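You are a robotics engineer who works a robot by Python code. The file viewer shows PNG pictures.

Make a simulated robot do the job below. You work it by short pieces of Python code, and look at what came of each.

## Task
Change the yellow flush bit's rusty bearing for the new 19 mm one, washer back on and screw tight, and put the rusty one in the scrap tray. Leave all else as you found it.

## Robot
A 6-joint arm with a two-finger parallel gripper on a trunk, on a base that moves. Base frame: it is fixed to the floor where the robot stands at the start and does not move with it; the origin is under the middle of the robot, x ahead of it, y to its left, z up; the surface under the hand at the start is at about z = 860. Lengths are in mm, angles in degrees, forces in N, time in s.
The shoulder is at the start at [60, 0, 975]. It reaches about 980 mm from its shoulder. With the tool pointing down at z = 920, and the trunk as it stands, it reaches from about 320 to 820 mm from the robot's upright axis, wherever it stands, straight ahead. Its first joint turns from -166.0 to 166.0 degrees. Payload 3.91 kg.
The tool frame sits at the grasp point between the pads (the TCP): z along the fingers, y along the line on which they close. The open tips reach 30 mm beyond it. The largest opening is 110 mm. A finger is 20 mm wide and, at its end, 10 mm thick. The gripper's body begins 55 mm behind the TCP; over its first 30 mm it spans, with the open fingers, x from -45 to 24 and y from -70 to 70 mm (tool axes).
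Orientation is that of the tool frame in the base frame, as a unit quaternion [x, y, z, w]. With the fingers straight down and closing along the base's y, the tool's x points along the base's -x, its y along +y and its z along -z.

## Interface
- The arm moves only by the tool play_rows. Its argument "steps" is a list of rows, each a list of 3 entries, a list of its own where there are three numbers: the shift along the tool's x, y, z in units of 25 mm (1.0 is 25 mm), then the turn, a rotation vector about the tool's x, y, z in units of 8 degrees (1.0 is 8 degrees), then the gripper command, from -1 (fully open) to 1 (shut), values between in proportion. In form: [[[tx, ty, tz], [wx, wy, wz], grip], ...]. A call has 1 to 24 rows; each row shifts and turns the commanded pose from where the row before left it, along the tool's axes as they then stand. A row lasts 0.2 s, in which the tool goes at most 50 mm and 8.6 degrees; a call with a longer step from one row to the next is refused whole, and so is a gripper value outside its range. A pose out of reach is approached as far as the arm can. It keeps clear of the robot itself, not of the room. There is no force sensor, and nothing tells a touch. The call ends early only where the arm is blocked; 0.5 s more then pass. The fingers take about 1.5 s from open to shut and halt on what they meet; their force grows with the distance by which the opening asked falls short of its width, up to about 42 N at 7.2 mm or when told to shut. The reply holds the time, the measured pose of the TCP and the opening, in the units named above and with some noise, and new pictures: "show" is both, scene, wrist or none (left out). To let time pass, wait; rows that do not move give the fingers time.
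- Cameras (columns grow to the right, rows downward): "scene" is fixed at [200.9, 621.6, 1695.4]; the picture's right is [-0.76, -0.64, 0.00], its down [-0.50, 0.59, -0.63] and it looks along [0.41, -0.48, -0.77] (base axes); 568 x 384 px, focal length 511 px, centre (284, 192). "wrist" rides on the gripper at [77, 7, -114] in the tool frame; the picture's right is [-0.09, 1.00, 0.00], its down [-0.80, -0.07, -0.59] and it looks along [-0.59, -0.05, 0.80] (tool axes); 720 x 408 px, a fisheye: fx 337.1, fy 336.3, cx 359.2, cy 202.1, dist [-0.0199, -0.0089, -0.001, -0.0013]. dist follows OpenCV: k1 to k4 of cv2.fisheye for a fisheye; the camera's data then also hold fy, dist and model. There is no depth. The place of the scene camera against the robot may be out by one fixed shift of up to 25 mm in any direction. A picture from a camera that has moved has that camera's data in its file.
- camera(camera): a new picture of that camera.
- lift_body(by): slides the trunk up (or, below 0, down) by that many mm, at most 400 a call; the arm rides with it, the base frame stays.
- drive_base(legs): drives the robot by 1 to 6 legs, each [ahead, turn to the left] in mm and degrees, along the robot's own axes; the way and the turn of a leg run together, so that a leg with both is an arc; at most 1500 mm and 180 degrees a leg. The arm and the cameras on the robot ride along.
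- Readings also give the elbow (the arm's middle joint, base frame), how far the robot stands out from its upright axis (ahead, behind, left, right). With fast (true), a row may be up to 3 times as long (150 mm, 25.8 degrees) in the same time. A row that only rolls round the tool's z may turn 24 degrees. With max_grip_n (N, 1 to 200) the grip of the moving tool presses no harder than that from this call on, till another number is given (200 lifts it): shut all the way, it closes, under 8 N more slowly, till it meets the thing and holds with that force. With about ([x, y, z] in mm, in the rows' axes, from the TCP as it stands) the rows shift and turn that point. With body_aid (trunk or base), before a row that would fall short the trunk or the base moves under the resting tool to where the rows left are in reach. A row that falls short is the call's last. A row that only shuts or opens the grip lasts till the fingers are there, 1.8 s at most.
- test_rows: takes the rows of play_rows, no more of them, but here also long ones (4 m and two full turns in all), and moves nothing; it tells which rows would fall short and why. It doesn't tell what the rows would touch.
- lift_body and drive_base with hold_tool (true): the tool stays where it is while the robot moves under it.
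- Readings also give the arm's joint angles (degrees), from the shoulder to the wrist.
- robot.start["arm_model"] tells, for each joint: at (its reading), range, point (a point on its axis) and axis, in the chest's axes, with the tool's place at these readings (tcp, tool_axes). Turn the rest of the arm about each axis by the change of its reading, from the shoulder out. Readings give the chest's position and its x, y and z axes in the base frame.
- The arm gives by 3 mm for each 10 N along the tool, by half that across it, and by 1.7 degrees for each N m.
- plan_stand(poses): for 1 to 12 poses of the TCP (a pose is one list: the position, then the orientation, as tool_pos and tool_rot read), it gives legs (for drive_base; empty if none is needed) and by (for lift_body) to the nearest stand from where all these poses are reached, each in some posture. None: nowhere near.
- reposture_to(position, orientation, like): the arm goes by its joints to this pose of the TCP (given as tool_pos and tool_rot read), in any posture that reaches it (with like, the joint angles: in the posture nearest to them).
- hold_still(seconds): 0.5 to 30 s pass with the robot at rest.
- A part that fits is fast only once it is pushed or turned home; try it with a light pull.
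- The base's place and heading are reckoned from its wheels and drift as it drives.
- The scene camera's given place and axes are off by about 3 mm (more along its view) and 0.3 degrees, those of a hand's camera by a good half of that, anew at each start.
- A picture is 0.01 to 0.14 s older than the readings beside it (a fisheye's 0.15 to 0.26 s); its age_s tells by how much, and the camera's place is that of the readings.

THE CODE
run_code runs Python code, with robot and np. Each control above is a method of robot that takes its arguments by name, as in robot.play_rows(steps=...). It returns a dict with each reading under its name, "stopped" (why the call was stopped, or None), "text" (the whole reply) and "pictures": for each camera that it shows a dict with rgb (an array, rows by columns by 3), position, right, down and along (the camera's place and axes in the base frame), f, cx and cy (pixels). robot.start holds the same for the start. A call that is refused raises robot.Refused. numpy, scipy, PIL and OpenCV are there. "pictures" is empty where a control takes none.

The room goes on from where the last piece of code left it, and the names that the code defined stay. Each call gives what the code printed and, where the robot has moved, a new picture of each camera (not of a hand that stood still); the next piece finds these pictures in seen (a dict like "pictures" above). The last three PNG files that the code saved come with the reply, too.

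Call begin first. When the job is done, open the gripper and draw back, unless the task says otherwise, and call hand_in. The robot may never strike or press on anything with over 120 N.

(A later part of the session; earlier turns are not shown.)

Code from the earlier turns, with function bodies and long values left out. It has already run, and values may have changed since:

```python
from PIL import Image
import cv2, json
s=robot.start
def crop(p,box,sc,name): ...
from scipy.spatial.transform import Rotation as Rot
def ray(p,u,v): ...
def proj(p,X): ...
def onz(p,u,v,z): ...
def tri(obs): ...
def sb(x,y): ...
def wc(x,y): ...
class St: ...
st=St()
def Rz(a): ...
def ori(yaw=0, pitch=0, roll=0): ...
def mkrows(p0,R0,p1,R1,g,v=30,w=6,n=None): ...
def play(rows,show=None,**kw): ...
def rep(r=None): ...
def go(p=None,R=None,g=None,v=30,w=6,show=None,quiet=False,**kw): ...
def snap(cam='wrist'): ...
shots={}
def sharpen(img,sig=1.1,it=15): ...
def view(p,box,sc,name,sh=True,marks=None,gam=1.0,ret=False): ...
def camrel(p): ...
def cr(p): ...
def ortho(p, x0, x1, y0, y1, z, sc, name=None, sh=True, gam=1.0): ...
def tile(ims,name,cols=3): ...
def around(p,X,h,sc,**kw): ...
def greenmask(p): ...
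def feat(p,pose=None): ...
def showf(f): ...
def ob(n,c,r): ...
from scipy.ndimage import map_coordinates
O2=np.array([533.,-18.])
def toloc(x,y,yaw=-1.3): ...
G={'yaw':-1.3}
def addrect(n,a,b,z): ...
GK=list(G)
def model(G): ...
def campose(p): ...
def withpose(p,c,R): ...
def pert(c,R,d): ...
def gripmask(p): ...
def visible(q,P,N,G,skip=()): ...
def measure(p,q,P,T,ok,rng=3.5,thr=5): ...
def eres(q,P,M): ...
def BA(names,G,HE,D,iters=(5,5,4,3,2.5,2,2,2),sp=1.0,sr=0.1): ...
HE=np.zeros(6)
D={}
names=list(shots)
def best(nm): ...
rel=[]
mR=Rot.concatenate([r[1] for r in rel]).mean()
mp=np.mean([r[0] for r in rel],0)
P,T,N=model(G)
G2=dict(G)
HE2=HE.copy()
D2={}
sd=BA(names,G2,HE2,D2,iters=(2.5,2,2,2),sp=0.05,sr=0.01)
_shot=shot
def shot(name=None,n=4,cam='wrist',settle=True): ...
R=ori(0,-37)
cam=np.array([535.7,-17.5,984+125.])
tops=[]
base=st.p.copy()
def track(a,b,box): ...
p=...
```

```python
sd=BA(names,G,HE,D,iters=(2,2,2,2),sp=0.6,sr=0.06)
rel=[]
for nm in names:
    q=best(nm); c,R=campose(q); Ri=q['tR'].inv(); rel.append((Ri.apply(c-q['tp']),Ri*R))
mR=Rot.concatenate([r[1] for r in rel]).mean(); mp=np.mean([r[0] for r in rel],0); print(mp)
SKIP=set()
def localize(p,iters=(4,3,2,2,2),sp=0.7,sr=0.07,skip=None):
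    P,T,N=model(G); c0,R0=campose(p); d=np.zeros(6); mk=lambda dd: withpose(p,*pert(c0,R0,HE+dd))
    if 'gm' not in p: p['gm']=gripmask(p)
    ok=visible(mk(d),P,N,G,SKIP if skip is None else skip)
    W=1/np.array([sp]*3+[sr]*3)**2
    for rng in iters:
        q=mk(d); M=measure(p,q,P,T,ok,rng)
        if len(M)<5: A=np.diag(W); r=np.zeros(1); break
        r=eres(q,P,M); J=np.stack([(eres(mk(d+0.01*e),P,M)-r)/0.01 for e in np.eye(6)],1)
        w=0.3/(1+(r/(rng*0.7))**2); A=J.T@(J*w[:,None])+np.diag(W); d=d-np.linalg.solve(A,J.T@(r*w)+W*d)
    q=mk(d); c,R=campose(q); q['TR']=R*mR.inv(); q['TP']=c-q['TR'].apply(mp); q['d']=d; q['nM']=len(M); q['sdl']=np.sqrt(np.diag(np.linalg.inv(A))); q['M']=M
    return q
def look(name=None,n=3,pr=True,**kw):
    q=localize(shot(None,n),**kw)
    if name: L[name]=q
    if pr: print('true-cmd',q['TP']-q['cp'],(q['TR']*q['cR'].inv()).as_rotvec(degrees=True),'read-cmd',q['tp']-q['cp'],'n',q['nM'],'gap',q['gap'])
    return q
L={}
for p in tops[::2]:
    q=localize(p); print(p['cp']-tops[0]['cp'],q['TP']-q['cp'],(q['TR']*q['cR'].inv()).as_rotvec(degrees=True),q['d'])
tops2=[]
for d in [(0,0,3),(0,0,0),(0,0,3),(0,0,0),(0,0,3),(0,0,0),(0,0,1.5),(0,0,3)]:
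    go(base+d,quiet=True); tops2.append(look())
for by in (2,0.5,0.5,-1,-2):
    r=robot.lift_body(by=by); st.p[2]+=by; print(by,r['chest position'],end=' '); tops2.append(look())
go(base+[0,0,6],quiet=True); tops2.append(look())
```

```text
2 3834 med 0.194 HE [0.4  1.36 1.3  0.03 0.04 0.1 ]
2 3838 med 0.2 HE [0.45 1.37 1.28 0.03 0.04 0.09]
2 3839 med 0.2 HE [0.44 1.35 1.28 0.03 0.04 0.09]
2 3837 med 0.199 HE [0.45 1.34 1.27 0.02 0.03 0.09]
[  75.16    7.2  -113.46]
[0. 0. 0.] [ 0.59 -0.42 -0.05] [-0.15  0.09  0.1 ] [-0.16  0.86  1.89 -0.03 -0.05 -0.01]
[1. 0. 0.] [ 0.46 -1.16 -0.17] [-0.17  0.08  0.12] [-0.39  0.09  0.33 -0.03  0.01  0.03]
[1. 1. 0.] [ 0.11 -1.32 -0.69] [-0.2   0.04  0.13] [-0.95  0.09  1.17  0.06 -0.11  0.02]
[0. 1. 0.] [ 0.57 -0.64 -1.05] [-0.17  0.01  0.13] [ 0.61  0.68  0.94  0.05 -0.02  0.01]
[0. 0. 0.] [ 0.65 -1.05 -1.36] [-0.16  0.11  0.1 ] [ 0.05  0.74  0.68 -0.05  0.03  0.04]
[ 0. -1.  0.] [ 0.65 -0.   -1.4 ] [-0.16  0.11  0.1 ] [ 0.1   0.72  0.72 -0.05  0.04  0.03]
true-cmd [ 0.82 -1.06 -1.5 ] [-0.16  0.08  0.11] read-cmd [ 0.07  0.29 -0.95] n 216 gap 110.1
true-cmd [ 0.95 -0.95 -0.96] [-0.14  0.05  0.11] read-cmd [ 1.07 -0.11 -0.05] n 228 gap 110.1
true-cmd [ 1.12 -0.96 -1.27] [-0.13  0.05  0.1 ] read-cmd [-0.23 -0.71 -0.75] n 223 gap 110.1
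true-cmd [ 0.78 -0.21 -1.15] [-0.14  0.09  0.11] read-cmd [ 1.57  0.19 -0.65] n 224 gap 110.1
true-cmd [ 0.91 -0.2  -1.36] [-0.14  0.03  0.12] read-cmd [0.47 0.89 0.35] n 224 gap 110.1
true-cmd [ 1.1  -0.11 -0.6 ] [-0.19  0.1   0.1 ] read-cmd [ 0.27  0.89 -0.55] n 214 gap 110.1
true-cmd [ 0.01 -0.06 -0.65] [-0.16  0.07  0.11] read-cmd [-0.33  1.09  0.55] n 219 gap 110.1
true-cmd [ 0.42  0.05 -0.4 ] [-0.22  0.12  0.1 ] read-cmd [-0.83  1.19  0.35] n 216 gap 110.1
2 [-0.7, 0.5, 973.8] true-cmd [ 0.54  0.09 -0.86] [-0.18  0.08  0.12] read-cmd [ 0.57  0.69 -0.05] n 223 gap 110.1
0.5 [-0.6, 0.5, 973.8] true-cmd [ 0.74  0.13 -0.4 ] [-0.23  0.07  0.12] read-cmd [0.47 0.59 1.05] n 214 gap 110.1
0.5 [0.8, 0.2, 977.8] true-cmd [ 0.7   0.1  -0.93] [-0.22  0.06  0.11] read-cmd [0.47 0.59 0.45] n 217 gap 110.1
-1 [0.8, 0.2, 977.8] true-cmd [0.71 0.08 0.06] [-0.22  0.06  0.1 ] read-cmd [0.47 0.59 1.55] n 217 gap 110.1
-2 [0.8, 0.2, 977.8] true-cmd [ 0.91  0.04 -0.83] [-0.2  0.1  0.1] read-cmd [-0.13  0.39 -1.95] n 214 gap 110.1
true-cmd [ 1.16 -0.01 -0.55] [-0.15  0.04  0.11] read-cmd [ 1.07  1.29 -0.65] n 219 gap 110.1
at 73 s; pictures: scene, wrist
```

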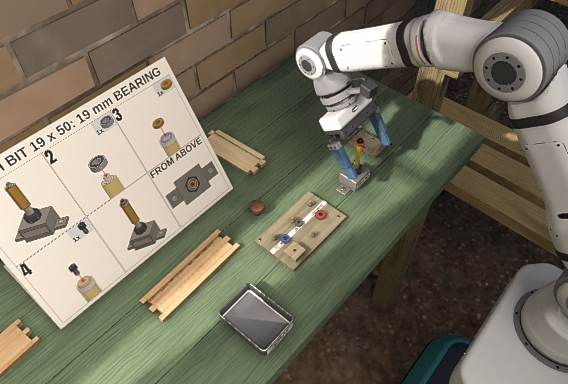

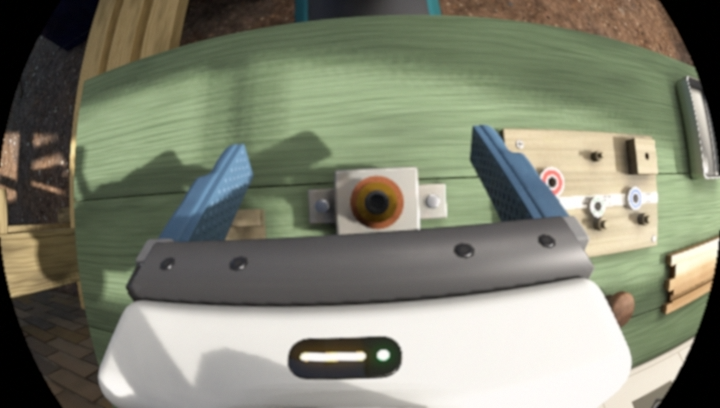

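```python
def locw(x,y): return Rz(G['yaw']).apply([x,y,0])[:2]+O2
AX=locw(G['rustx'],G['rusty']); print(AX,G['rustz'])
def stack(qs,c,z,h=7,sc=40):
    acc=[];ref=None
    for q in qs:
        o=ortho(q,c[0]-h,c[0]+h,c[1]-h,c[1]+h,z,sc,sh=False); g=o.mean(2).astype(np.float32)
        if ref is None: ref=g
        W=np.eye(2,3,dtype=np.float32); _,W=cv2.findTransformECC(ref,g,W,cv2.MOTION_TRANSLATION,(3,60,1e-6),None,1)
        acc.append(cv2.warpAffine(o,W,g.shape[::-1],flags=cv2.INTER_CUBIC|cv2.WARP_INVERSE_MAP,borderMode=cv2.BORDER_REPLICATE))
    return np.mean(acc,0)
qs=tops2+[localize(p) for p in tops[::2]]
o=stack(qs,AX,984)
g=o.mean(2); gs=sharpen(g,sig=0.36*40,it=60)
def nrm(g,lo,hi): return np.clip((g-lo)/(hi-lo)*255,0,255).astype(np.uint8)
Image.fromarray(np.hstack([nrm(g,12,60),nrm(gs,8,65)])).save('a.png')
```

```text
[535.85 -17.42] 976.7484198755254
at 73 s; pictures: a.png
```

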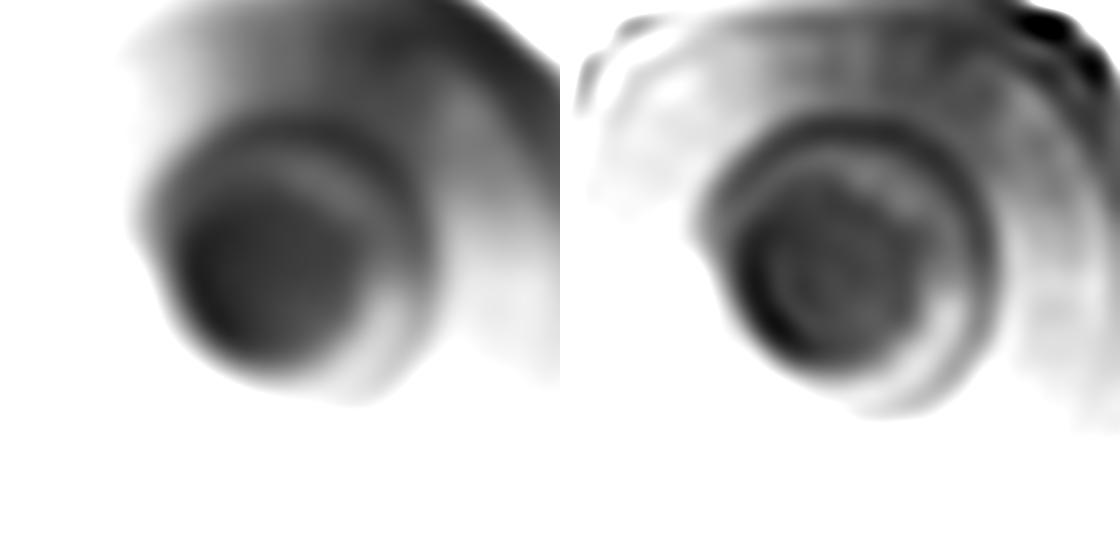

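```python
def headcentre(o,sc=40):
    ch=(o[...,0]-o[...,2])/(o.mean(2)+5); m=(cv2.GaussianBlur(ch,(0,0),3)<0.45).astype(np.uint8)
    n,lab,stt,cen=cv2.connectedComponentsWithStats(m); i=lab[o.shape[0]//2,o.shape[1]//2]
    return cen[i],np.sqrt(stt[i,4]/np.pi)/sc
cen,r_=headcentre(o); print(cen,r_,'-> x,y',AX[0]+7-cen[1]/40,AX[1]+7-cen[0]/40)
def harm(g,cen,rs=np.arange(1.4,3.3,0.2)):
    a=np.radians(np.arange(0,360,2.)); out=[]
    for r in rs:
        v=map_coordinates(g,[cen[1]-40*r*np.cos(a),cen[0]-40*r*np.sin(a)],order=1); c=(v*np.exp(6j*a)).mean()*2
        out.append((round(r,1),round(v.mean(),1),round(abs(c),2),round((np.degrees(np.angle(-c))/6)%60,1)))
    return out
for x in harm(gs,cen): print('r,mean,amp,dark angle',*x)
big=cv2.resize(nrm(gs,12,80)[100:460,100:460],None,fx=2.5,fy=2.5,interpolation=cv2.INTER_CUBIC)
Image.fromarray(big).save('a.png')
ims=[]
for nm in('bity0','bity45','bity90','bity-45','bity-90','bittop'):
    q=best(nm); oo=ortho(q,AX[0]-7,AX[0]+7,AX[1]-7,AX[1]+7,984,30,'ret',gam=0.6); ims.append(oo)
tile(ims,'b.png')
```

```text
[281.58 274.31] 3.771059804964458 -> x,y 535.9934755698815 -17.454643817746344
r,mean,amp,dark angle 1.4 23.3 0.39 56.3
r,mean,amp,dark angle 1.6 22.9 0.61 58.3
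r,mean,amp,dark angle 1.8 22.6 0.86 58.8
r,mean,amp,dark angle 2.0 23.5 0.94 58.7
r,mean,amp,dark angle 2.2 25.9 0.7 58.8
r,mean,amp,dark angle 2.4 30.0 0.11 58.1
r,mean,amp,dark angle 2.6 35.3 0.56 30.3
r,mean,amp,dark angle 2.8 40.6 0.8 31.2
r,mean,amp,dark angle 3.0 44.0 0.4 30.7
r,mean,amp,dark angle 3.2 44.6 0.65 5.4
at 73 s; pictures: a.png, b.png
```

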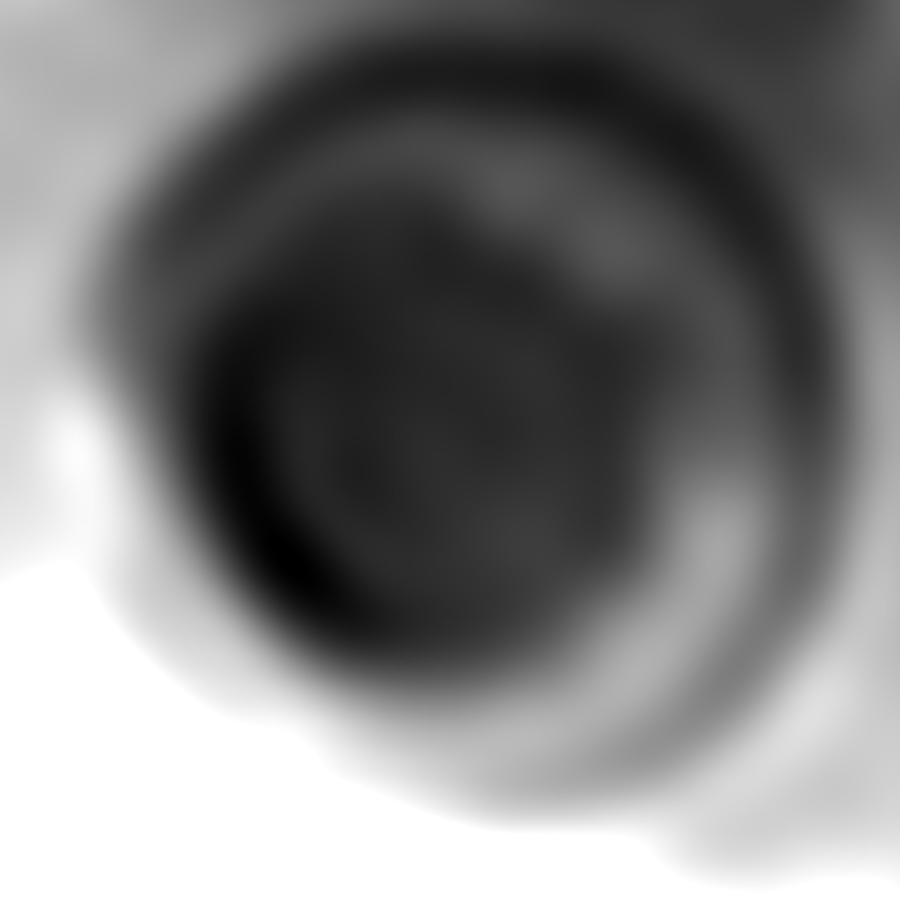

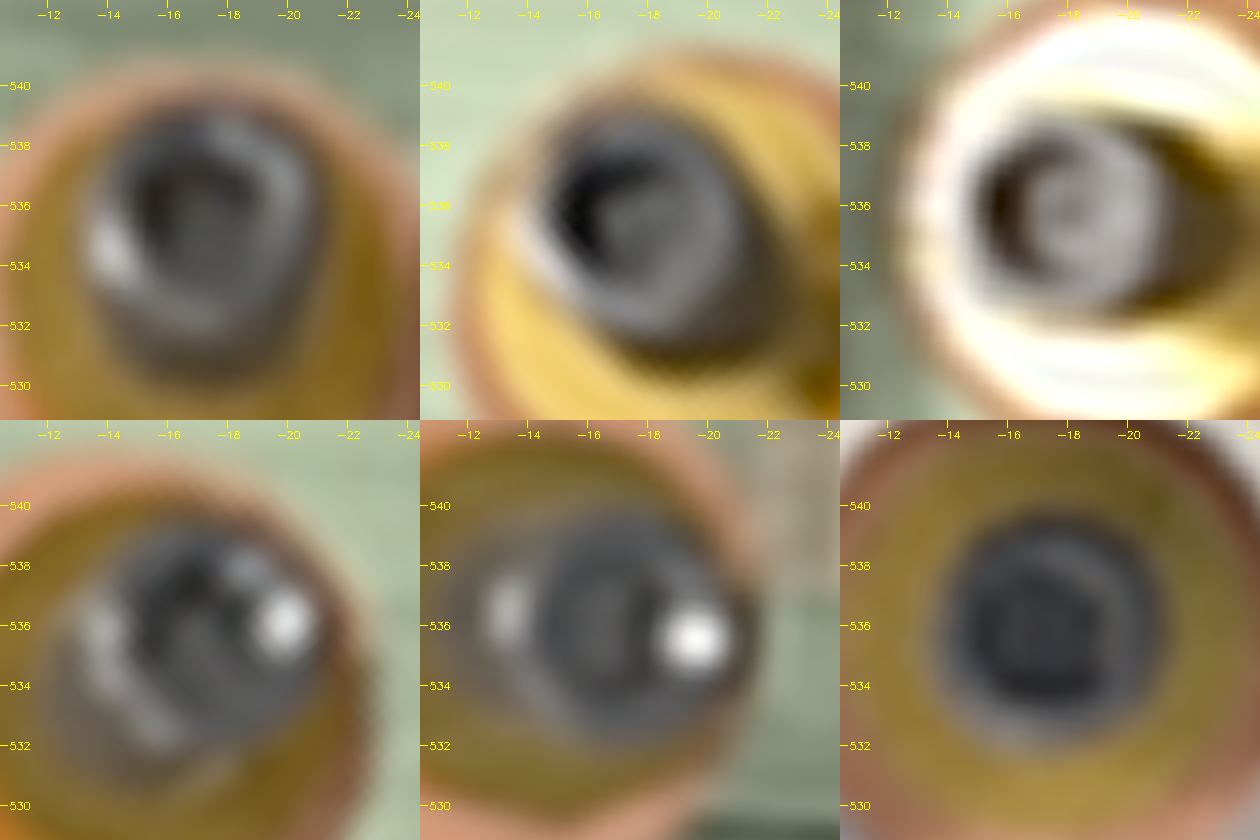

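```python
go(base+[0,0,50],quiet=True)
go([470,-60,1060],ori(0))
def grip(g,n=1,**kw):
    r=play([[[0,0,0],[0,0,0],float(g)]]*n,**kw); return r
def gfor(w): return 1-2*w/110.
ims=[]
for w in (110,60,25,8,0):
    r=grip(gfor(w)); p=shot('f%d'%w); print(w,p['gap'])
view(shots['f0'],(310,90,410,240),6,'a.png',gam=0.7)
view(shots['f25'],(290,90,430,240),6,'b.png',gam=0.7)
view(shots['f110'],(160,100,580,250),3,'c.png',gam=0.7)
```

```text
t 76.1 pos [470.4, -59.8, 1060.9] err [0.4 0.2 0.9] rerr [ 0.11 -0.    0.11] gap 110.1 q [8.5, 3.0, 0.0, 109.9, 0.1, 67.1, -8.6]
110 110.1
60 60.0
25 25.0
8 7.6
0 0.1
at 82 s; pictures: scene, wrist, a.png, b.png, c.png
```

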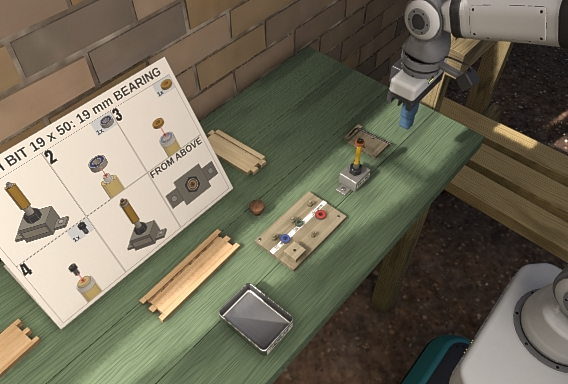

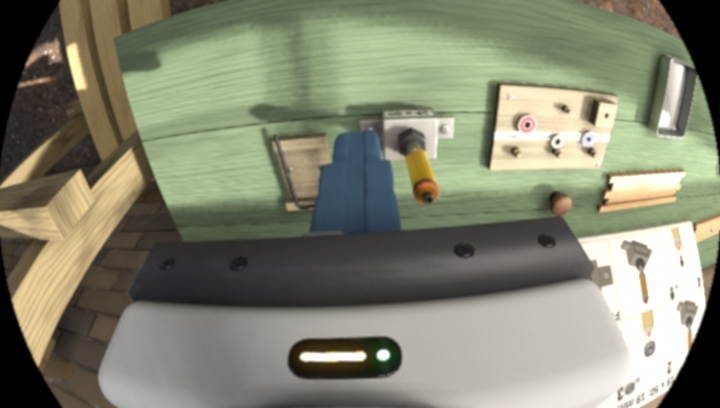

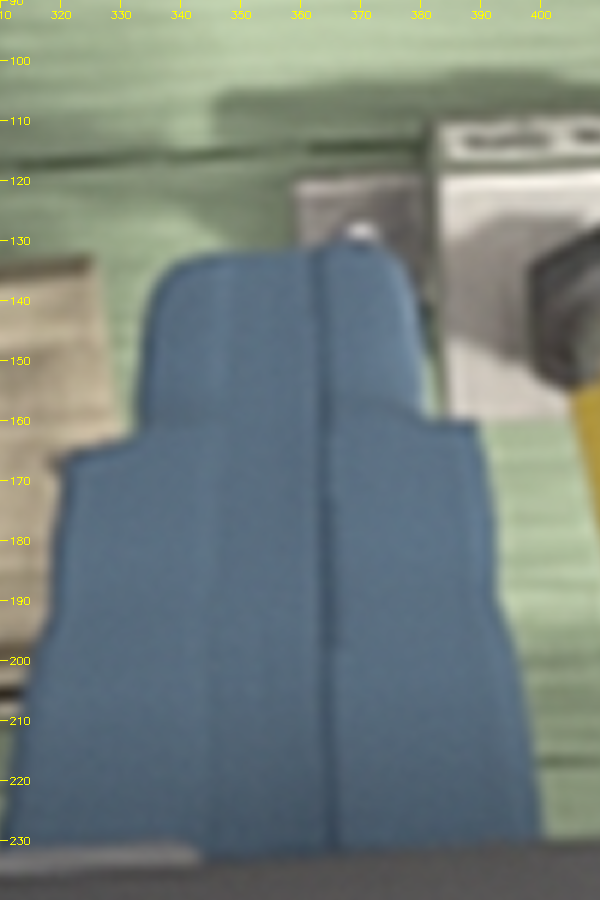

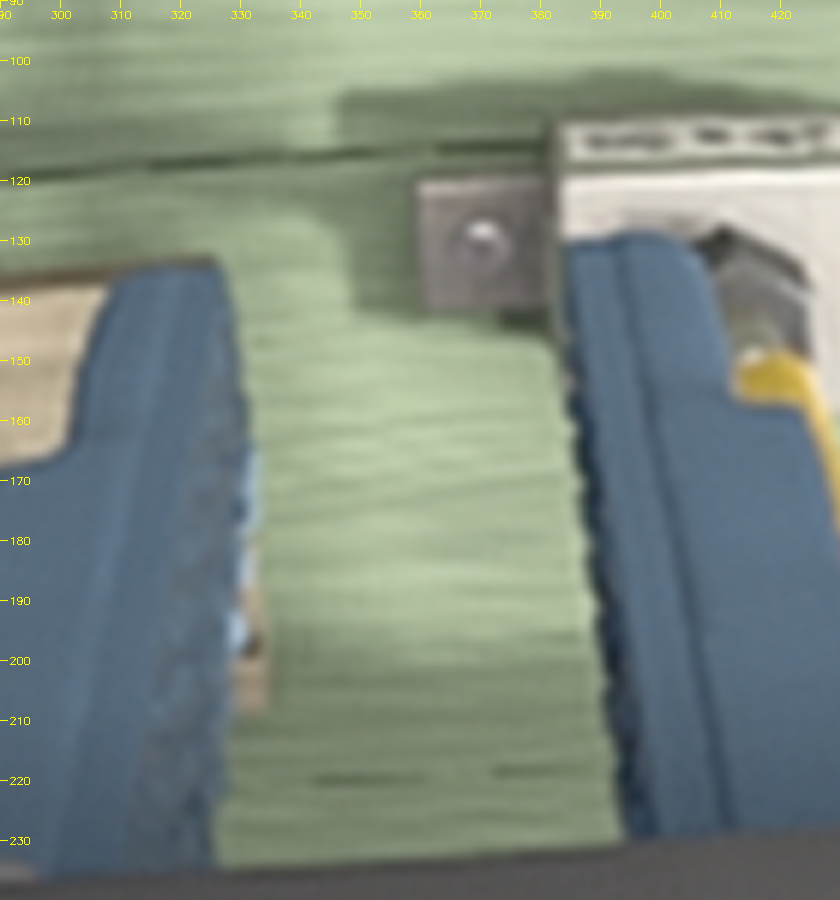

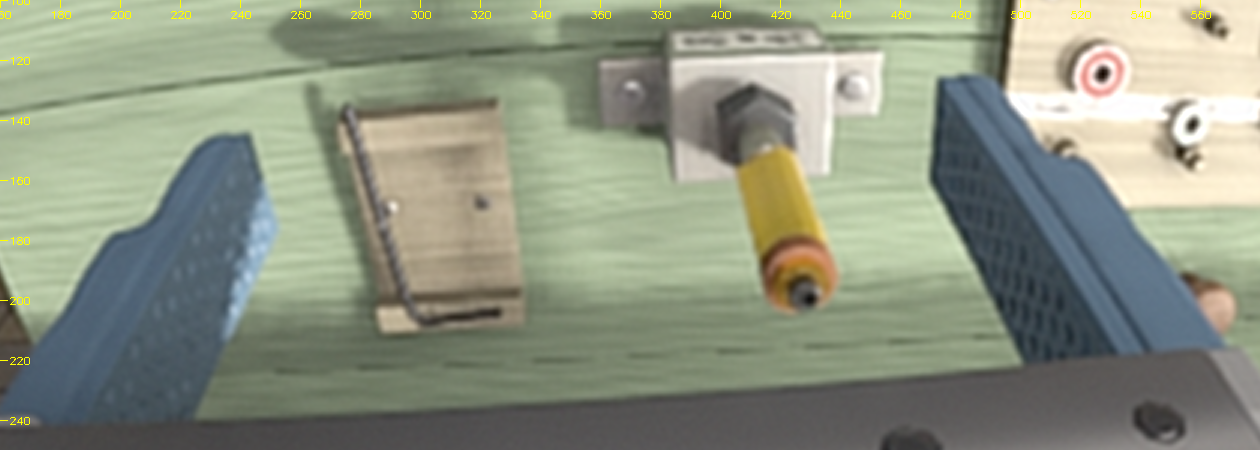

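```python
def toolcam(p,dy=0): return withpose(p,mp+np.array([0,dy,0]),mR)
f=shots['f110']
print('near',tri([(toolcam(f,55),242.7,144.3),(toolcam(f,-55),473,126),(toolcam(f,12.5),326.3,133.3),(toolcam(f,-12.5),383.7,130.3)]))
print('far',tri([(toolcam(f,55),252.5,177.5),(toolcam(f,-55),470,160)]))
k1=best('key1');k0=best('key0');kk=localize(f)
print('long end',tri([(k1,322.8,36),(k0,324.8,142.5),(kk,275.5,136.5)]))
print('short end',tri([(k1,405.8,176.8),(kk,326.7,204),(best('bity-90'),462.3,186.3)]))
grip(gfor(40))
go([500,-140,1060],quiet=True)
go([575,-150,945],quiet=True); q=look('key2'); 
ortho(q,520,640,-170,-90,873,8,'a.png')
go([575,-140,950],ori(-60),quiet=True); q=look('key3'); 
ortho(q,520,640,-170,-90,873,8,'b.png')
```

```text
near (array([11.64, -0.04, 26.83]), [array([-0.8, -0.1]), array([-0.2, -0.6]), array([1.9, 1.1]), array([-0.9, -0.4])])
far (array([-7.79,  0.23, 27.51]), [array([-0. , -0.4]), array([0. , 0.4])])
long end (array([ 524.15, -146.89,  878.53]), [array([-4.5, -0.5]), array([2.7, 1. ]), array([ 0.8, -0.3])])
short end (array([ 614.42, -107.32,  874.26]), [array([-2.4, -0. ]), array([1.8, 0.1]), array([-0.4,  0.7])])
true-cmd [-1.15 -1.28 -0.26] [0.01 0.09 0.11] read-cmd [-0.8 -0.5  0.2] n 126 gap 40.1
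true-cmd [ 0.52 -0.86  0.47] [-0.01  0.2   0.02] read-cmd [ 1.5  0.5 -0.1] n 44 gap 40.1
at 89 s; pictures: scene, wrist, a.png, b.png
```

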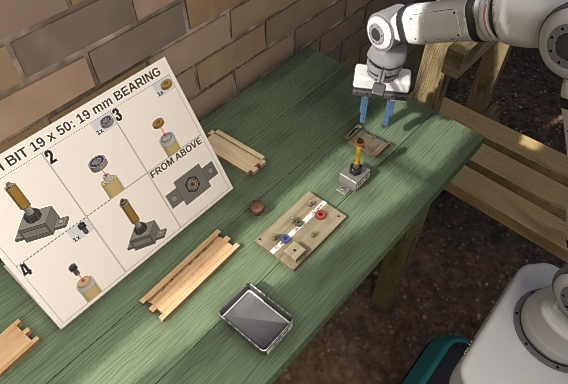

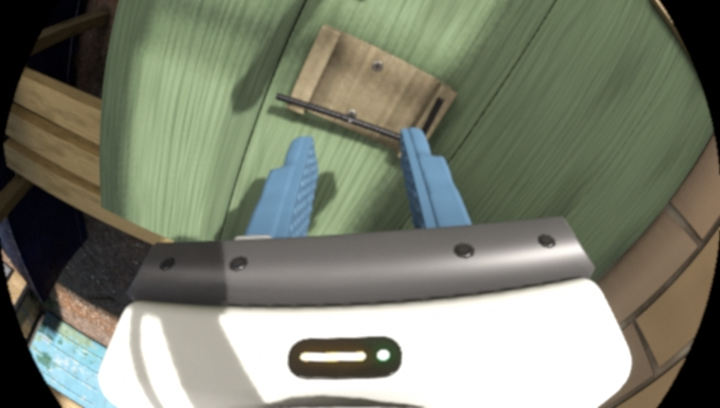

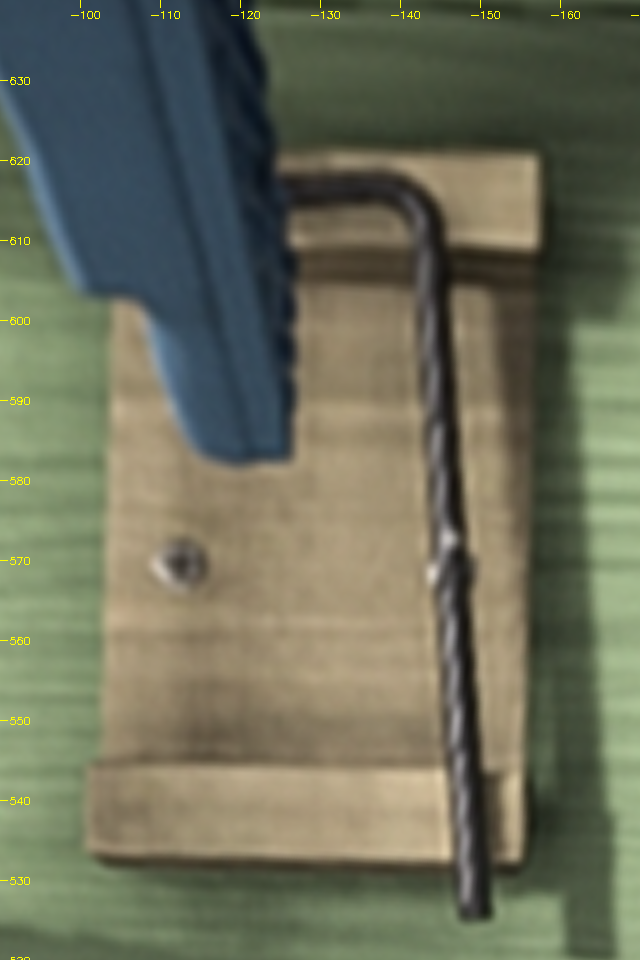

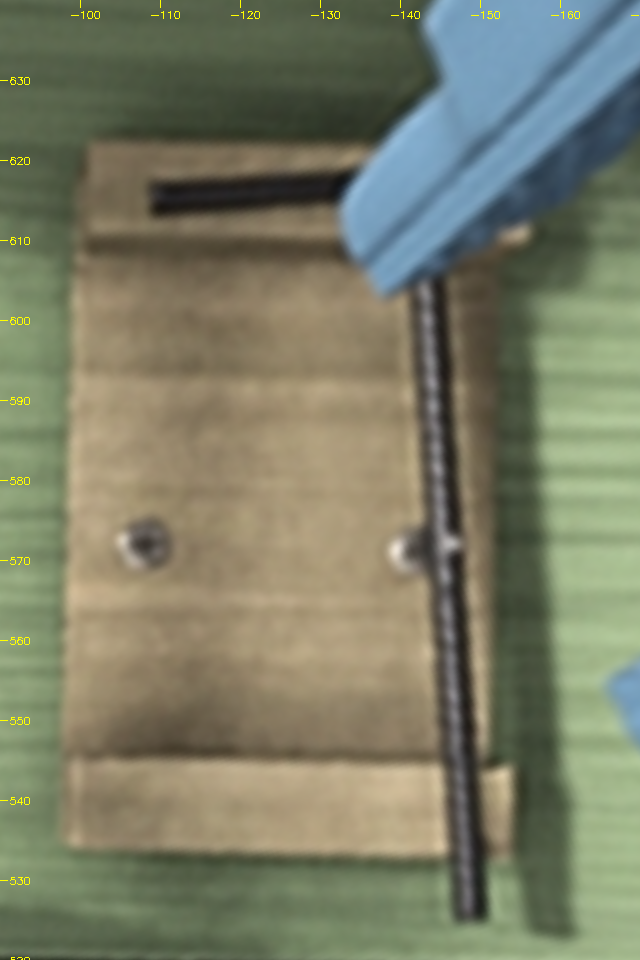

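```python
from scipy.optimize import least_squares
def fr(x):
    X=x[:3];d=x[3]
    o=[proj(toolcam(f,s_*(w+d)/2),X)[0]-uv for s_,w,uv in[(1,110,(242.7,144.3)),(-1,110,(473,126)),(1,25,(326.3,133.3)),(-1,25,(383.7,130.3))]]
    return np.concatenate(o)
r=least_squares(fr,[10,0,30,0]); print(r.x,r.fun)
def oq(q,x,y,z): return (q,*proj(q,[x,y,z])[0])
print('rest screw',tri([oq(L['key2'],569.6,-112.6,873),oq(L['key3'],572,-108,873),(k1,401,107.5)]))
print('long end',tri([oq(L['key2'],525,-149.3,873),oq(L['key3'],525,-148.7,873)]))
go([540,-148,960],ori(0),g=gfor(70),quiet=True)
R=ori(3.7,35)
go(np.array([523,-149.3,888])-R.apply([0,0,30]),R); q=look('key4')
Image.fromarray(around(q,[527,-149,873],30,12,gam=0.6)).save('a.png')
```

```text
[10.51 -0.18 29.36  1.67] [-0.52 -0.12 -0.49 -0.63  0.55  1.23  0.39 -0.49]
rest screw (array([ 573.08, -109.06,  863.94]), [array([ 3.2, -0.1]), array([ 0.1, -1.1]), array([-4.4,  0.6])])
long end (array([ 525.02, -149.24,  871.89]), [array([ 0.1, -0.3]), array([0.1, 0.2])])
t 93.5 pos [506.8, -150.0, 913.2] err [0.97 0.41 0.63] rerr [-0.05  0.3   0.25] gap 70.0 q [25.5, 12.0, 0.0, 132.5, 75.6, 16.7, -99.8]
true-cmd [-0.6  -0.42 -0.19] [-0.14  0.29  0.15] read-cmd [0.77 0.41 0.33] n 190 gap 70.0
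at 94 s; pictures: scene, wrist, a.png
```

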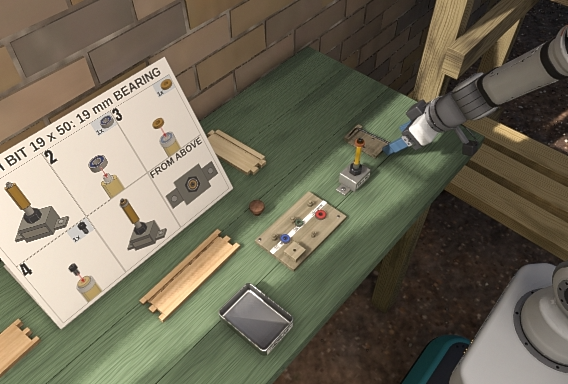

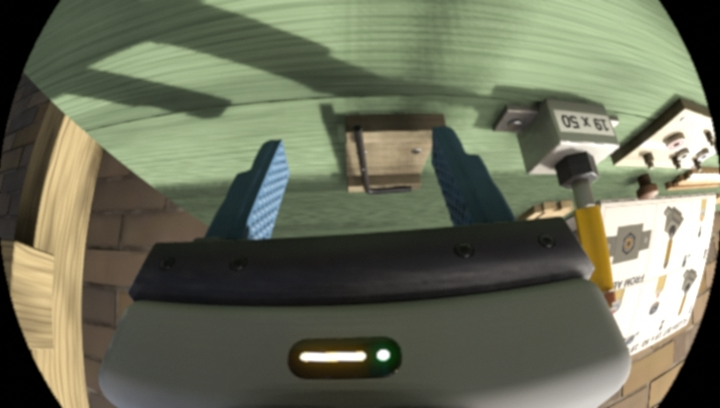

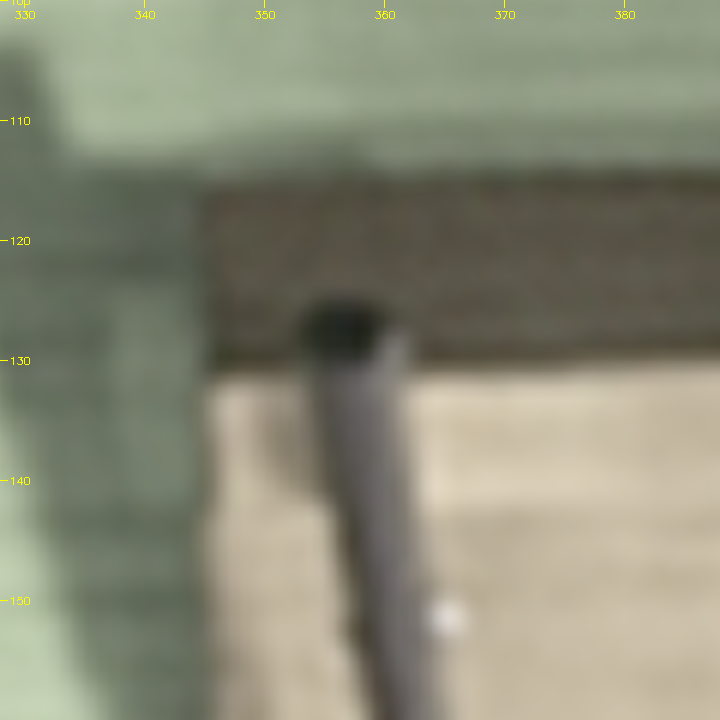

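```python
go([530,-148,975],ori(0),quiet=False)
AM=s['arm_model']; JI=[0,1,3,4,5,6]
CH=np.array([-0.2,0.2,976.0])
def fk(q,ch=None):
    R=Rot.identity(); t=np.zeros(3)
    for j,a in zip(JI,q):
        Rj=Rot.from_rotvec(np.array(AM['axis'][j])*(a-AM['at'][j]),degrees=True); pj=np.array(AM['point'][j])
        t=t+R.apply(pj-Rj.apply(pj)); R=R*Rj
    return R.apply(AM['tcp'])+t+(CH if ch is None else ch), R*Rot.from_matrix(np.array(AM['tool_axes']).T)
def ik(p,R,q0):
    def f(q):
        a,b=fk(q); return np.r_[a-p,(b*R.inv()).as_rotvec()*300]
    r=least_squares(f,q0); return r.x,np.abs(r.fun).max()
def qnow(): return np.array(st.last['joint angles'])[JI]
def follow(poses,q0=None,n=8,pr=True):
    q=qnow() if q0 is None else q0; p0,R0=fk(q); 
    for p1,R1 in poses:
        dR=(R0.inv()*R1).as_rotvec(); qs=[q]
        for t in np.linspace(0,1,n+1)[1:]:
            q,e=ik(p0+(np.array(p1)-p0)*t,R0*Rot.from_rotvec(dR*t),q); qs.append(q)
        qs=np.array(qs)
        if pr: print(np.round(p1),q.round(0),'min|j5|',abs(qs[:,4]).min().round(0),'maxstep',abs(np.diff(qs,axis=0)).max().round(0),'e',round(e,2))
        p0,R0=np.array(p1),R1
    return q
print(st.last['chest position'],fk(qnow())[0])
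KY=3.7
KB=np.array([616.5,-143.1,872.1])          # the corner of the L
kx=Rz(KY).apply([1,0,0]); ky=Rz(KY).apply([0,1,0])
KT=KB+34.3*ky
for flip in (0,180):
    Rg=ori(KY,0,30)*Rz(flip); pg=KB-45*kx-Rg.apply([0,0,26.5])
    tipT=Rg.inv().apply(KT-pg); print('flip',flip,'tip in tool',tipT,Rg.apply([0,0,1]))
    def keypose(ang,dz=0):
        R=Rz(ang)*Rot.from_euler('x',-90,degrees=True)*Rz(-KY)*Rg
        return np.array([AX[0],AX[1],984+dz])-R.apply(tipT),R
    pre=[([560,-160,960],ori(-90)),([560,-160,960],ori(-170))] if flip else []
    follow(pre+[(pg,Rg),(pg+[0,0,180],Rg)]+[keypose(a,20) for a in (0,30,60,90,120,150,180)])
    print(keypose(0)[1].apply([0,0,1]))
```

```text
t 95.7 pos [530.5, -148.5, 976.5] err [ 0.5 -0.5  1.5] rerr [-0.11  0.11 -0.11] gap 70.0 q [17.5, 18.1, 0.0, 104.0, -0.1, 57.9, -17.2]
[0.5, 0.2, 977.8] [ 530.47 -148.57  975.07]
flip 0 tip in tool [-45.    29.7   43.65] [-0.03  0.5  -0.87]
[ 572. -159.  895.] [ 27.  37.  92.  27.  70. -44.] min|j5| 58.0 maxstep 4.0 e 0.0
[ 572. -159. 1075.] [ 27.  27.  79.  26.  91. -34.] min|j5| 70.0 maxstep 3.0 e 0.0
[ 491.    6. 1052.] [-23.  17. 111. -53.  88.  43.] min|j5| 69.0 maxstep 12.0 e 0.0
[ 485.  -20. 1052.] [-22.   3. 128. -71.  65.  35.] min|j5| 65.0 maxstep 3.0 e 0.0
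[ 493.  -45. 1052.] [  -9.   -7.  140. -100.   33.   33.] min|j5| 33.0 maxstep 5.0 e 0.0
[ 513.  -62. 1052.] [  13.   -7.  140. -223.   16.  125.] min|j5| 13.0 maxstep 25.0 e 0.0
[ 538.  -68. 1052.] [  26.    3.  129. -274.   46.  149.] min|j5| 16.0 maxstep 13.0 e 0.0
[ 563.  -60. 1052.] [  27.   17.  111. -293.   70.  147.] min|j5| 46.0 maxstep 3.0 e 0.0
[ 581.  -40. 1052.] [  23.   29.   91. -307.   92.  143.] min|j5| 70.0 maxstep 3.0 e 0.0
[ 0.   -0.87 -0.5 ]
flip 180 tip in tool [ 45.   -29.7   43.65] [-0.03  0.5  -0.87]
[ 560 -160  960] [18. 23. 99.  0. 58. 72.] min|j5| 58.0 maxstep 11.0 e 0.0
[ 560 -160  960] [ 18.  23.  99.   0.  58. 152.] min|j5| 58.0 maxstep 10.0 e 0.0
[ 572. -159.  895.] [ 27.  37.  92.  27.  70. 136.] min|j5| 58.0 maxstep 4.0 e 0.0
[ 572. -159. 1075.] [ 27.  27.  79.  26.  91. 146.] min|j5| 70.0 maxstep 3.0 e 0.0
[ 491.    6. 1052.] [-23.  17. 111. -53.  88. 223.] min|j5| 69.0 maxstep 12.0 e 0.0
[ 485.  -20. 1052.] [-22.   3. 128. -71.  65. 215.] min|j5| 65.0 maxstep 3.0 e 0.0
[ 493.  -45. 1052.] [  -9.   -7.  140. -100.   33.  213.] min|j5| 33.0 maxstep 5.0 e 0.0
[ 513.  -62. 1052.] [  13.   -7.  140. -223.   16.  305.] min|j5| 13.0 maxstep 25.0 e 0.0
[ 538.  -68. 1052.] [  26.    3.  129. -274.   46.  329.] min|j5| 16.0 maxstep 13.0 e 0.0
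[ 563.  -60. 1052.] [  27.   17.  111. -293.   70.  327.] min|j5| 46.0 maxstep 3.0 e 0.0
[ 581.  -40. 1052.] [  23.   29.   91. -307.   92.  323.] min|j5| 70.0 maxstep 3.0 e 0.0
[-0.   -0.87 -0.5 ]
at 96 s; pictures: scene, wrist
```

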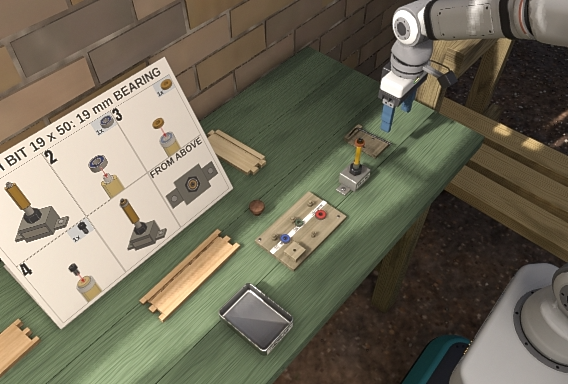

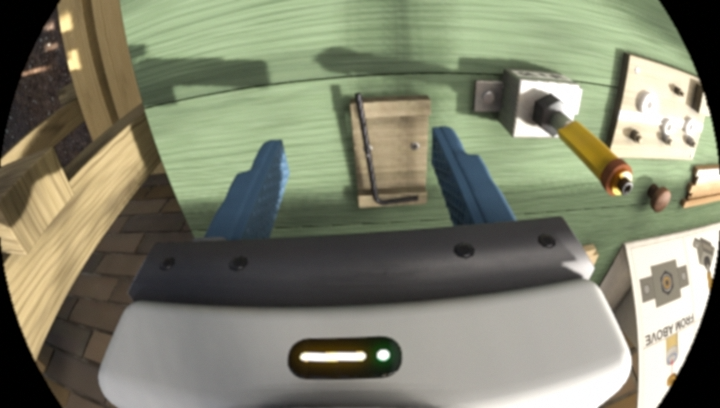

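```python
Rg=ori(KY,0,30)*Rz(180)
LEV=45
go([570,-170,985],ori(0),quiet=True)
def spin(a,step=20,g=None,**kw):
    n=max(1,int(np.ceil(abs(a)/step))); # a: degrees about the tool's z (positive = clockwise from above with the tool down)
    return play([[[0,0,0],[0,0,a/n/8],float(st.g if g is None else g)]]*n,**kw)
spin(176.3,g=gfor(30)); rep()
go([590,-150,950],quiet=True); q=look('key5')
ortho(q,515,635,-170,-90,872,8,'a.png')
pg=KB-LEV*kx-Rg.apply([0,0,26.5])
go(pg-Rg.apply([0,0,30]),Rg); q=look('key6')
ortho(q,515,635,-170,-90,872,8,'b.png')
```

```text
t 98.9 pos [569.8, -171.3, 984.3] err [-0.2 -1.3 -0.7] rerr [-0.12  0.11 -0.26] gap 30.0 q [18.5, 23.3, 0.0, 94.6, -0.1, 62.0, 158.2]
true-cmd [-0.17 -1.64  0.85] [-0.21  0.07 -0.12] read-cmd [ 1.  -0.1  0.1] n 273 gap 30.0
t 101.6 pos [573.0, -173.9, 920.4] err [-0.42  0.3  -0.63] rerr [-0.2  -0.12 -0.17] gap 30.0 q [28.0, 35.7, 0.0, 89.4, 26.3, 73.5, 136.6]
true-cmd [-0.43 -1.13 -0.37] [-0.28  0.03 -0.08] read-cmd [ 1.28 -0.6   0.37] n 278 gap 30.0
at 102 s; pictures: scene, wrist, a.png, b.png
```

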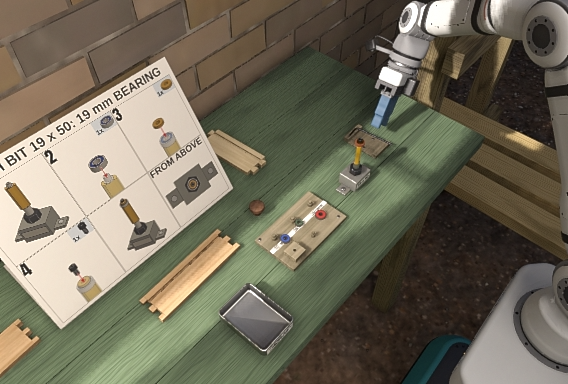

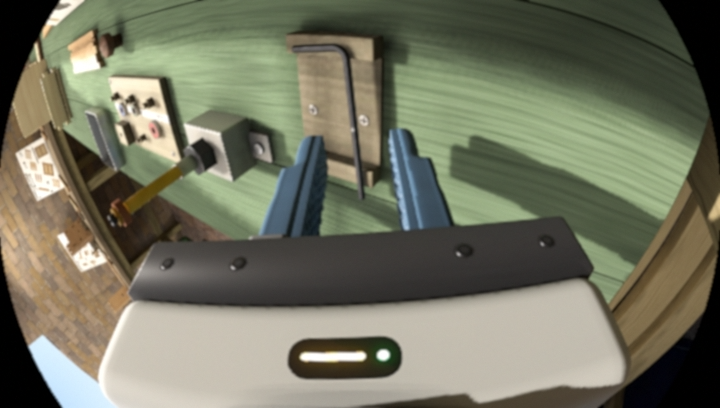

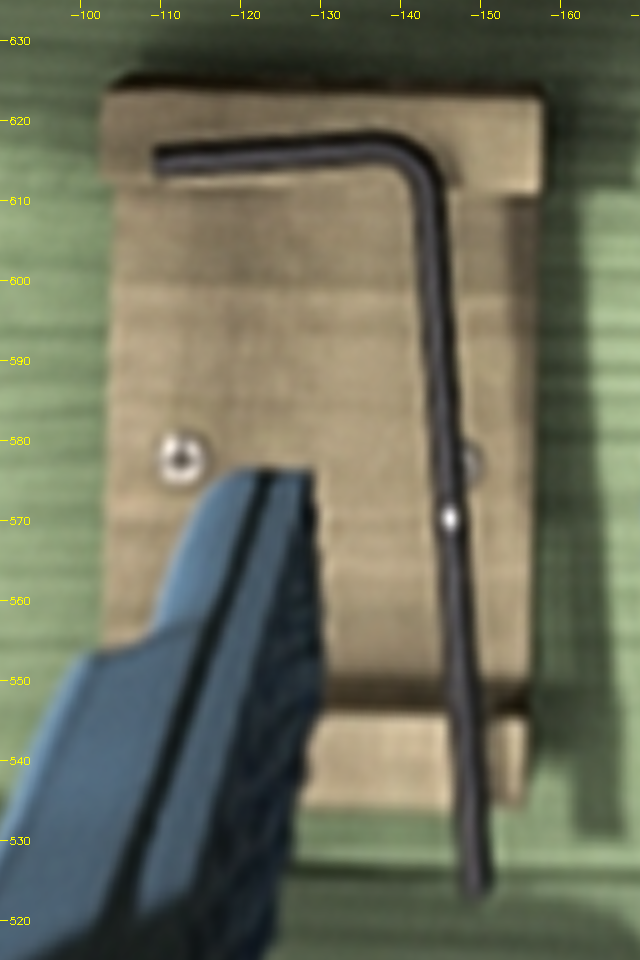

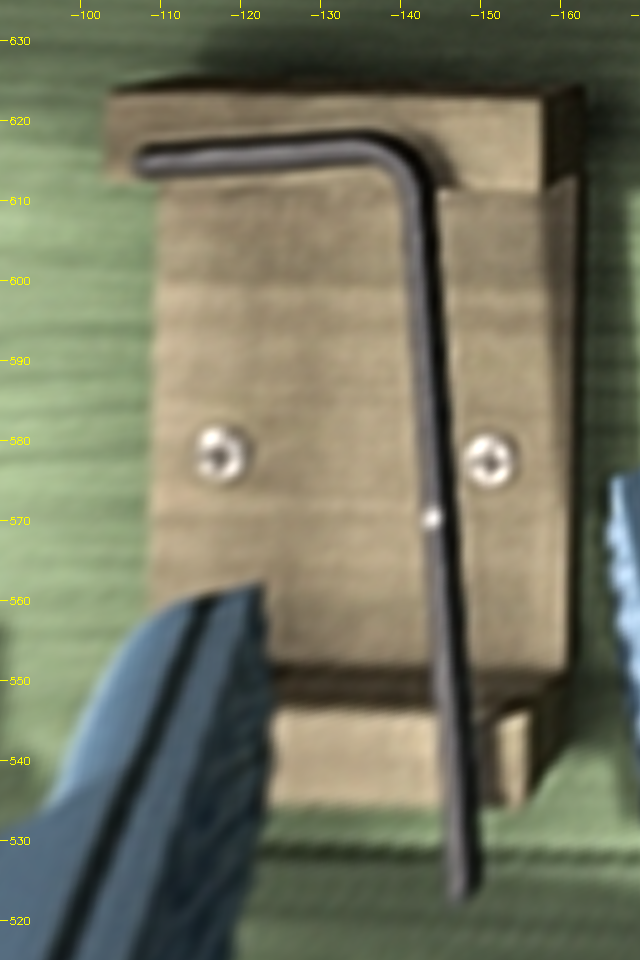

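```python
def addshots(keys):
    for k in keys:
        p=dict(L[k]); c,R=campose(p); 
        # undo the correction to get the reported pose back
        d=HE+p['d']; R0=R*Rot.from_rotvec(d[3:],degrees=True).inv(); c0=c-R0.apply(d[:3])
        shots[k]=withpose(p,c0,R0); D[k]=p['d'].copy()
        if k not in names: names.append(k)
px=dict(dot=[oq(L['key5'],570.2,-146.2,872),oq(L['key6'],570.2,-144.1,872),oq(L['key3'],572.3,-146.4,873),oq(L['key2'],572.7,-146.2,873)],
 tip=[oq(L['key5'],615,-109,872),oq(L['key6'],614.9,-107.3,872),oq(L['key3'],615.2,-108.7,873)],
 end=[oq(L['key5'],523.7,-149.3,872),oq(L['key6'],523.5,-147.6,872),oq(L['key3'],525,-148.7,873),oq(L['key2'],525,-149.3,873)],
 scr=[oq(L['key5'],577.7,-112.6,872),oq(L['key6'],578.2,-117.3,872),oq(L['key3'],572,-108,873),oq(L['key2'],569.6,-112.6,873)])
addshots(['key2','key3','key4','key5','key6'])
G['Rz']=871.5; G['Ry0']=G['Sy0']; G['Sx0']-=0.5;G['Sx1']-=0.5
sd=BA(names,G,HE,D,iters=(3,3,2,2,2),sp=0.6,sr=0.06)
print({k:round(float(v),2) for k,v in G.items()})
for k in ('key2','key3','key4','key5','key6'): print(k,D[k])
order=['key5','key6','key3','key2']
for n_,o_ in px.items(): print(n_,tri([(best(k),u,v) for k,(q,u,v) in zip(order,o_)]))
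```

```text
3 4795 med 0.262 HE [0.48 1.62 1.7  0.12 0.05 0.09]
3 4797 med 0.234 HE [0.49 1.64 1.72 0.13 0.05 0.09]
2 4728 med 0.222 HE [0.49 1.67 1.61 0.12 0.05 0.08]
2 4725 med 0.221 HE [0.48 1.67 1.58 0.11 0.05 0.08]
2 4721 med 0.217 HE [0.48 1.67 1.58 0.12 0.05 0.08]
{'yaw': -1.39, 'Bx0': -46.91, 'Bx1': 52.44, 'By0': 93.63, 'By1': 258.05, 'Bz': 868.1, 'Kx0': -41.03, 'Kx1': -11.57, 'Ky0': 216.0, 'Ky1': 246.16, 'Kz': 882.05, 'Hx0': -18.7, 'Hx1': 24.01, 'Hy0': -24.33, 'Hy1': 26.73, 'Hz': 887.95, 'Fx0': -9.26, 'Fx1': 14.55, 'Fy0': -47.0, 'Fy1': 48.96, 'Fz': 863.0, 'Rx0': 2.82, 'Rx1': 14.44, 'Ry0': -136.98, 'Ry1': -80.95, 'Rz': 870.27, 'Sx0': 80.59, 'Sx1': 92.44, 'Sy0': -137.11, 'Sy1': -81.25, 'Lx0': 4.01, 'Lx1': 14.21, 'bluex': 8.6, 'bluey': 217.97, 'bluez': 873.4, 'bluer': 8.74, 'redx': -6.21, 'redy': 127.45, 'redz': 873.19, 'redr': 9.67, 'holex': -26.03, 'holey': 231.09, 'holer': 2.64, 'rustx': 2.88, 'rusty': 0.78, 'rustz': 976.98, 'rustr': 9.16}
key2 [-0.61  0.4   1.07 -0.05 -0.03  0.02]
key3 [ 0.87  0.67  0.13 -0.02  0.03  0.01]
key4 [ 0.21 -0.38  0.3   0.06  0.01 -0.1 ]
key5 [-0.37 -0.07  0.18  0.03  0.    0.05]
key6 [ 0.    0.5  -0.09  0.01  0.01 -0.  ]
dot (array([ 571.78, -145.89,  874.88]), [array([-0.2, -0.3]), array([-0.2, -0.1]), array([-0.4,  0.3]), array([ 0.1, -0.1])])
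tip (array([ 615.07, -108.75,  873.24]), [array([-0.4,  0.2]), array([0.4, 0. ]), array([0.2, 0.2])])
end (array([ 524.95, -148.82,  873.5 ]), [array([-0.3, -0.1]), array([ 0.3, -0.1]), array([-0.4,  0.4]), array([0.4, 0. ])])
scr (array([ 573.4 , -110.25,  862.75]), [array([-0.1,  0. ]), array([ 0.4, -0. ]), array([-0.2,  0.4]), array([0.6, 0. ])])
at 102 s; pictures: none, as the robot has not moved
```

```python
def remount():
    global mR,mp
    rel=[]
    for nm in names:
        q=best(nm); c,R=campose(q); Ri=q['tR'].inv(); rel.append((Ri.apply(c-q['tp']),Ri*R))
    mR=Rot.concatenate([r[1] for r in rel]).mean(); mp=np.mean([r[0] for r in rel],0); print(mp)
remount()
r=least_squares(fr,[10,0,30,0]); print(r.x)
AX=locw(G['rustx'],G['rusty']); print(AX)
KB=np.array([617.2,-143.0,873.0]); KT=KB+34.3*ky
def servo(p,R=None,tol=0.35,it=4,up=(0,0,1.5),pr=True,first=None,fixrot=True):
    # bring the true TCP to p; corrections under the 1 mm dead band go by way of a small detour
    p=np.array(p,float); q=first or look(pr=False)
    for i in range(it):
        e=p-q['TP']; Rn=st.R
        if R is not None and fixrot: Rn=(R*q['TR'].inv())*st.R
        if np.abs(e).max()<tol: break
        tgt=st.p+e
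        if np.linalg.norm(e)<1.2: go(tgt+np.array(up)*max(1,(1.2+np.linalg.norm(e))/np.linalg.norm(up)),Rn,quiet=True)
        go(tgt,Rn,quiet=True,v=8); q=look(pr=False)
    if pr: print('servo err',q['TP']-p,'rot',None if R is None else (q['TR']*R.inv()).as_rotvec(degrees=True),'its',i,'n',q['nM'],'gap',q['gap'])
    return q
pg=KB-LEV*kx-Rg.apply([0,0,25.3]); zt=Rg.apply([0,0,1])
grip(gfor(11))
go(pg-12*zt,Rg,quiet=True); q=servo(pg-12*zt,Rg)
go(st.p+12*zt,v=4,quiet=True); q=look('key7'); print(q['TP']-pg, 'key in tool',q['TR'].inv().apply(KB-LEV*kx-q['TP']))
view(q,(270,0,450,235),4,'a.png',gam=0.7,marks=proj(q,[KB-t*kx for t in range(0,93,4)]+[KB+t*ky for t in range(0,35,4)]))
```

```text
[  74.79    7.16 -113.4 ]
[10.28 -0.18 29.48  1.67]
[535.9  -17.29]
servo err [-0.04 -0.08 -0.12] rot [ 0.42 -0.08 -0.1 ] its 1 n 266 gap 11.2
true-cmd [-0.51 -2.23  1.07] [ 0.01 -0.2  -0.2 ] read-cmd [ 1.09 -0.15  1.52] n 272 gap 11.2
[-0.11 -1.25  1.94] key in tool [ 0.07  0.02 27.6 ]
at 106 s; pictures: scene, wrist, a.png
```

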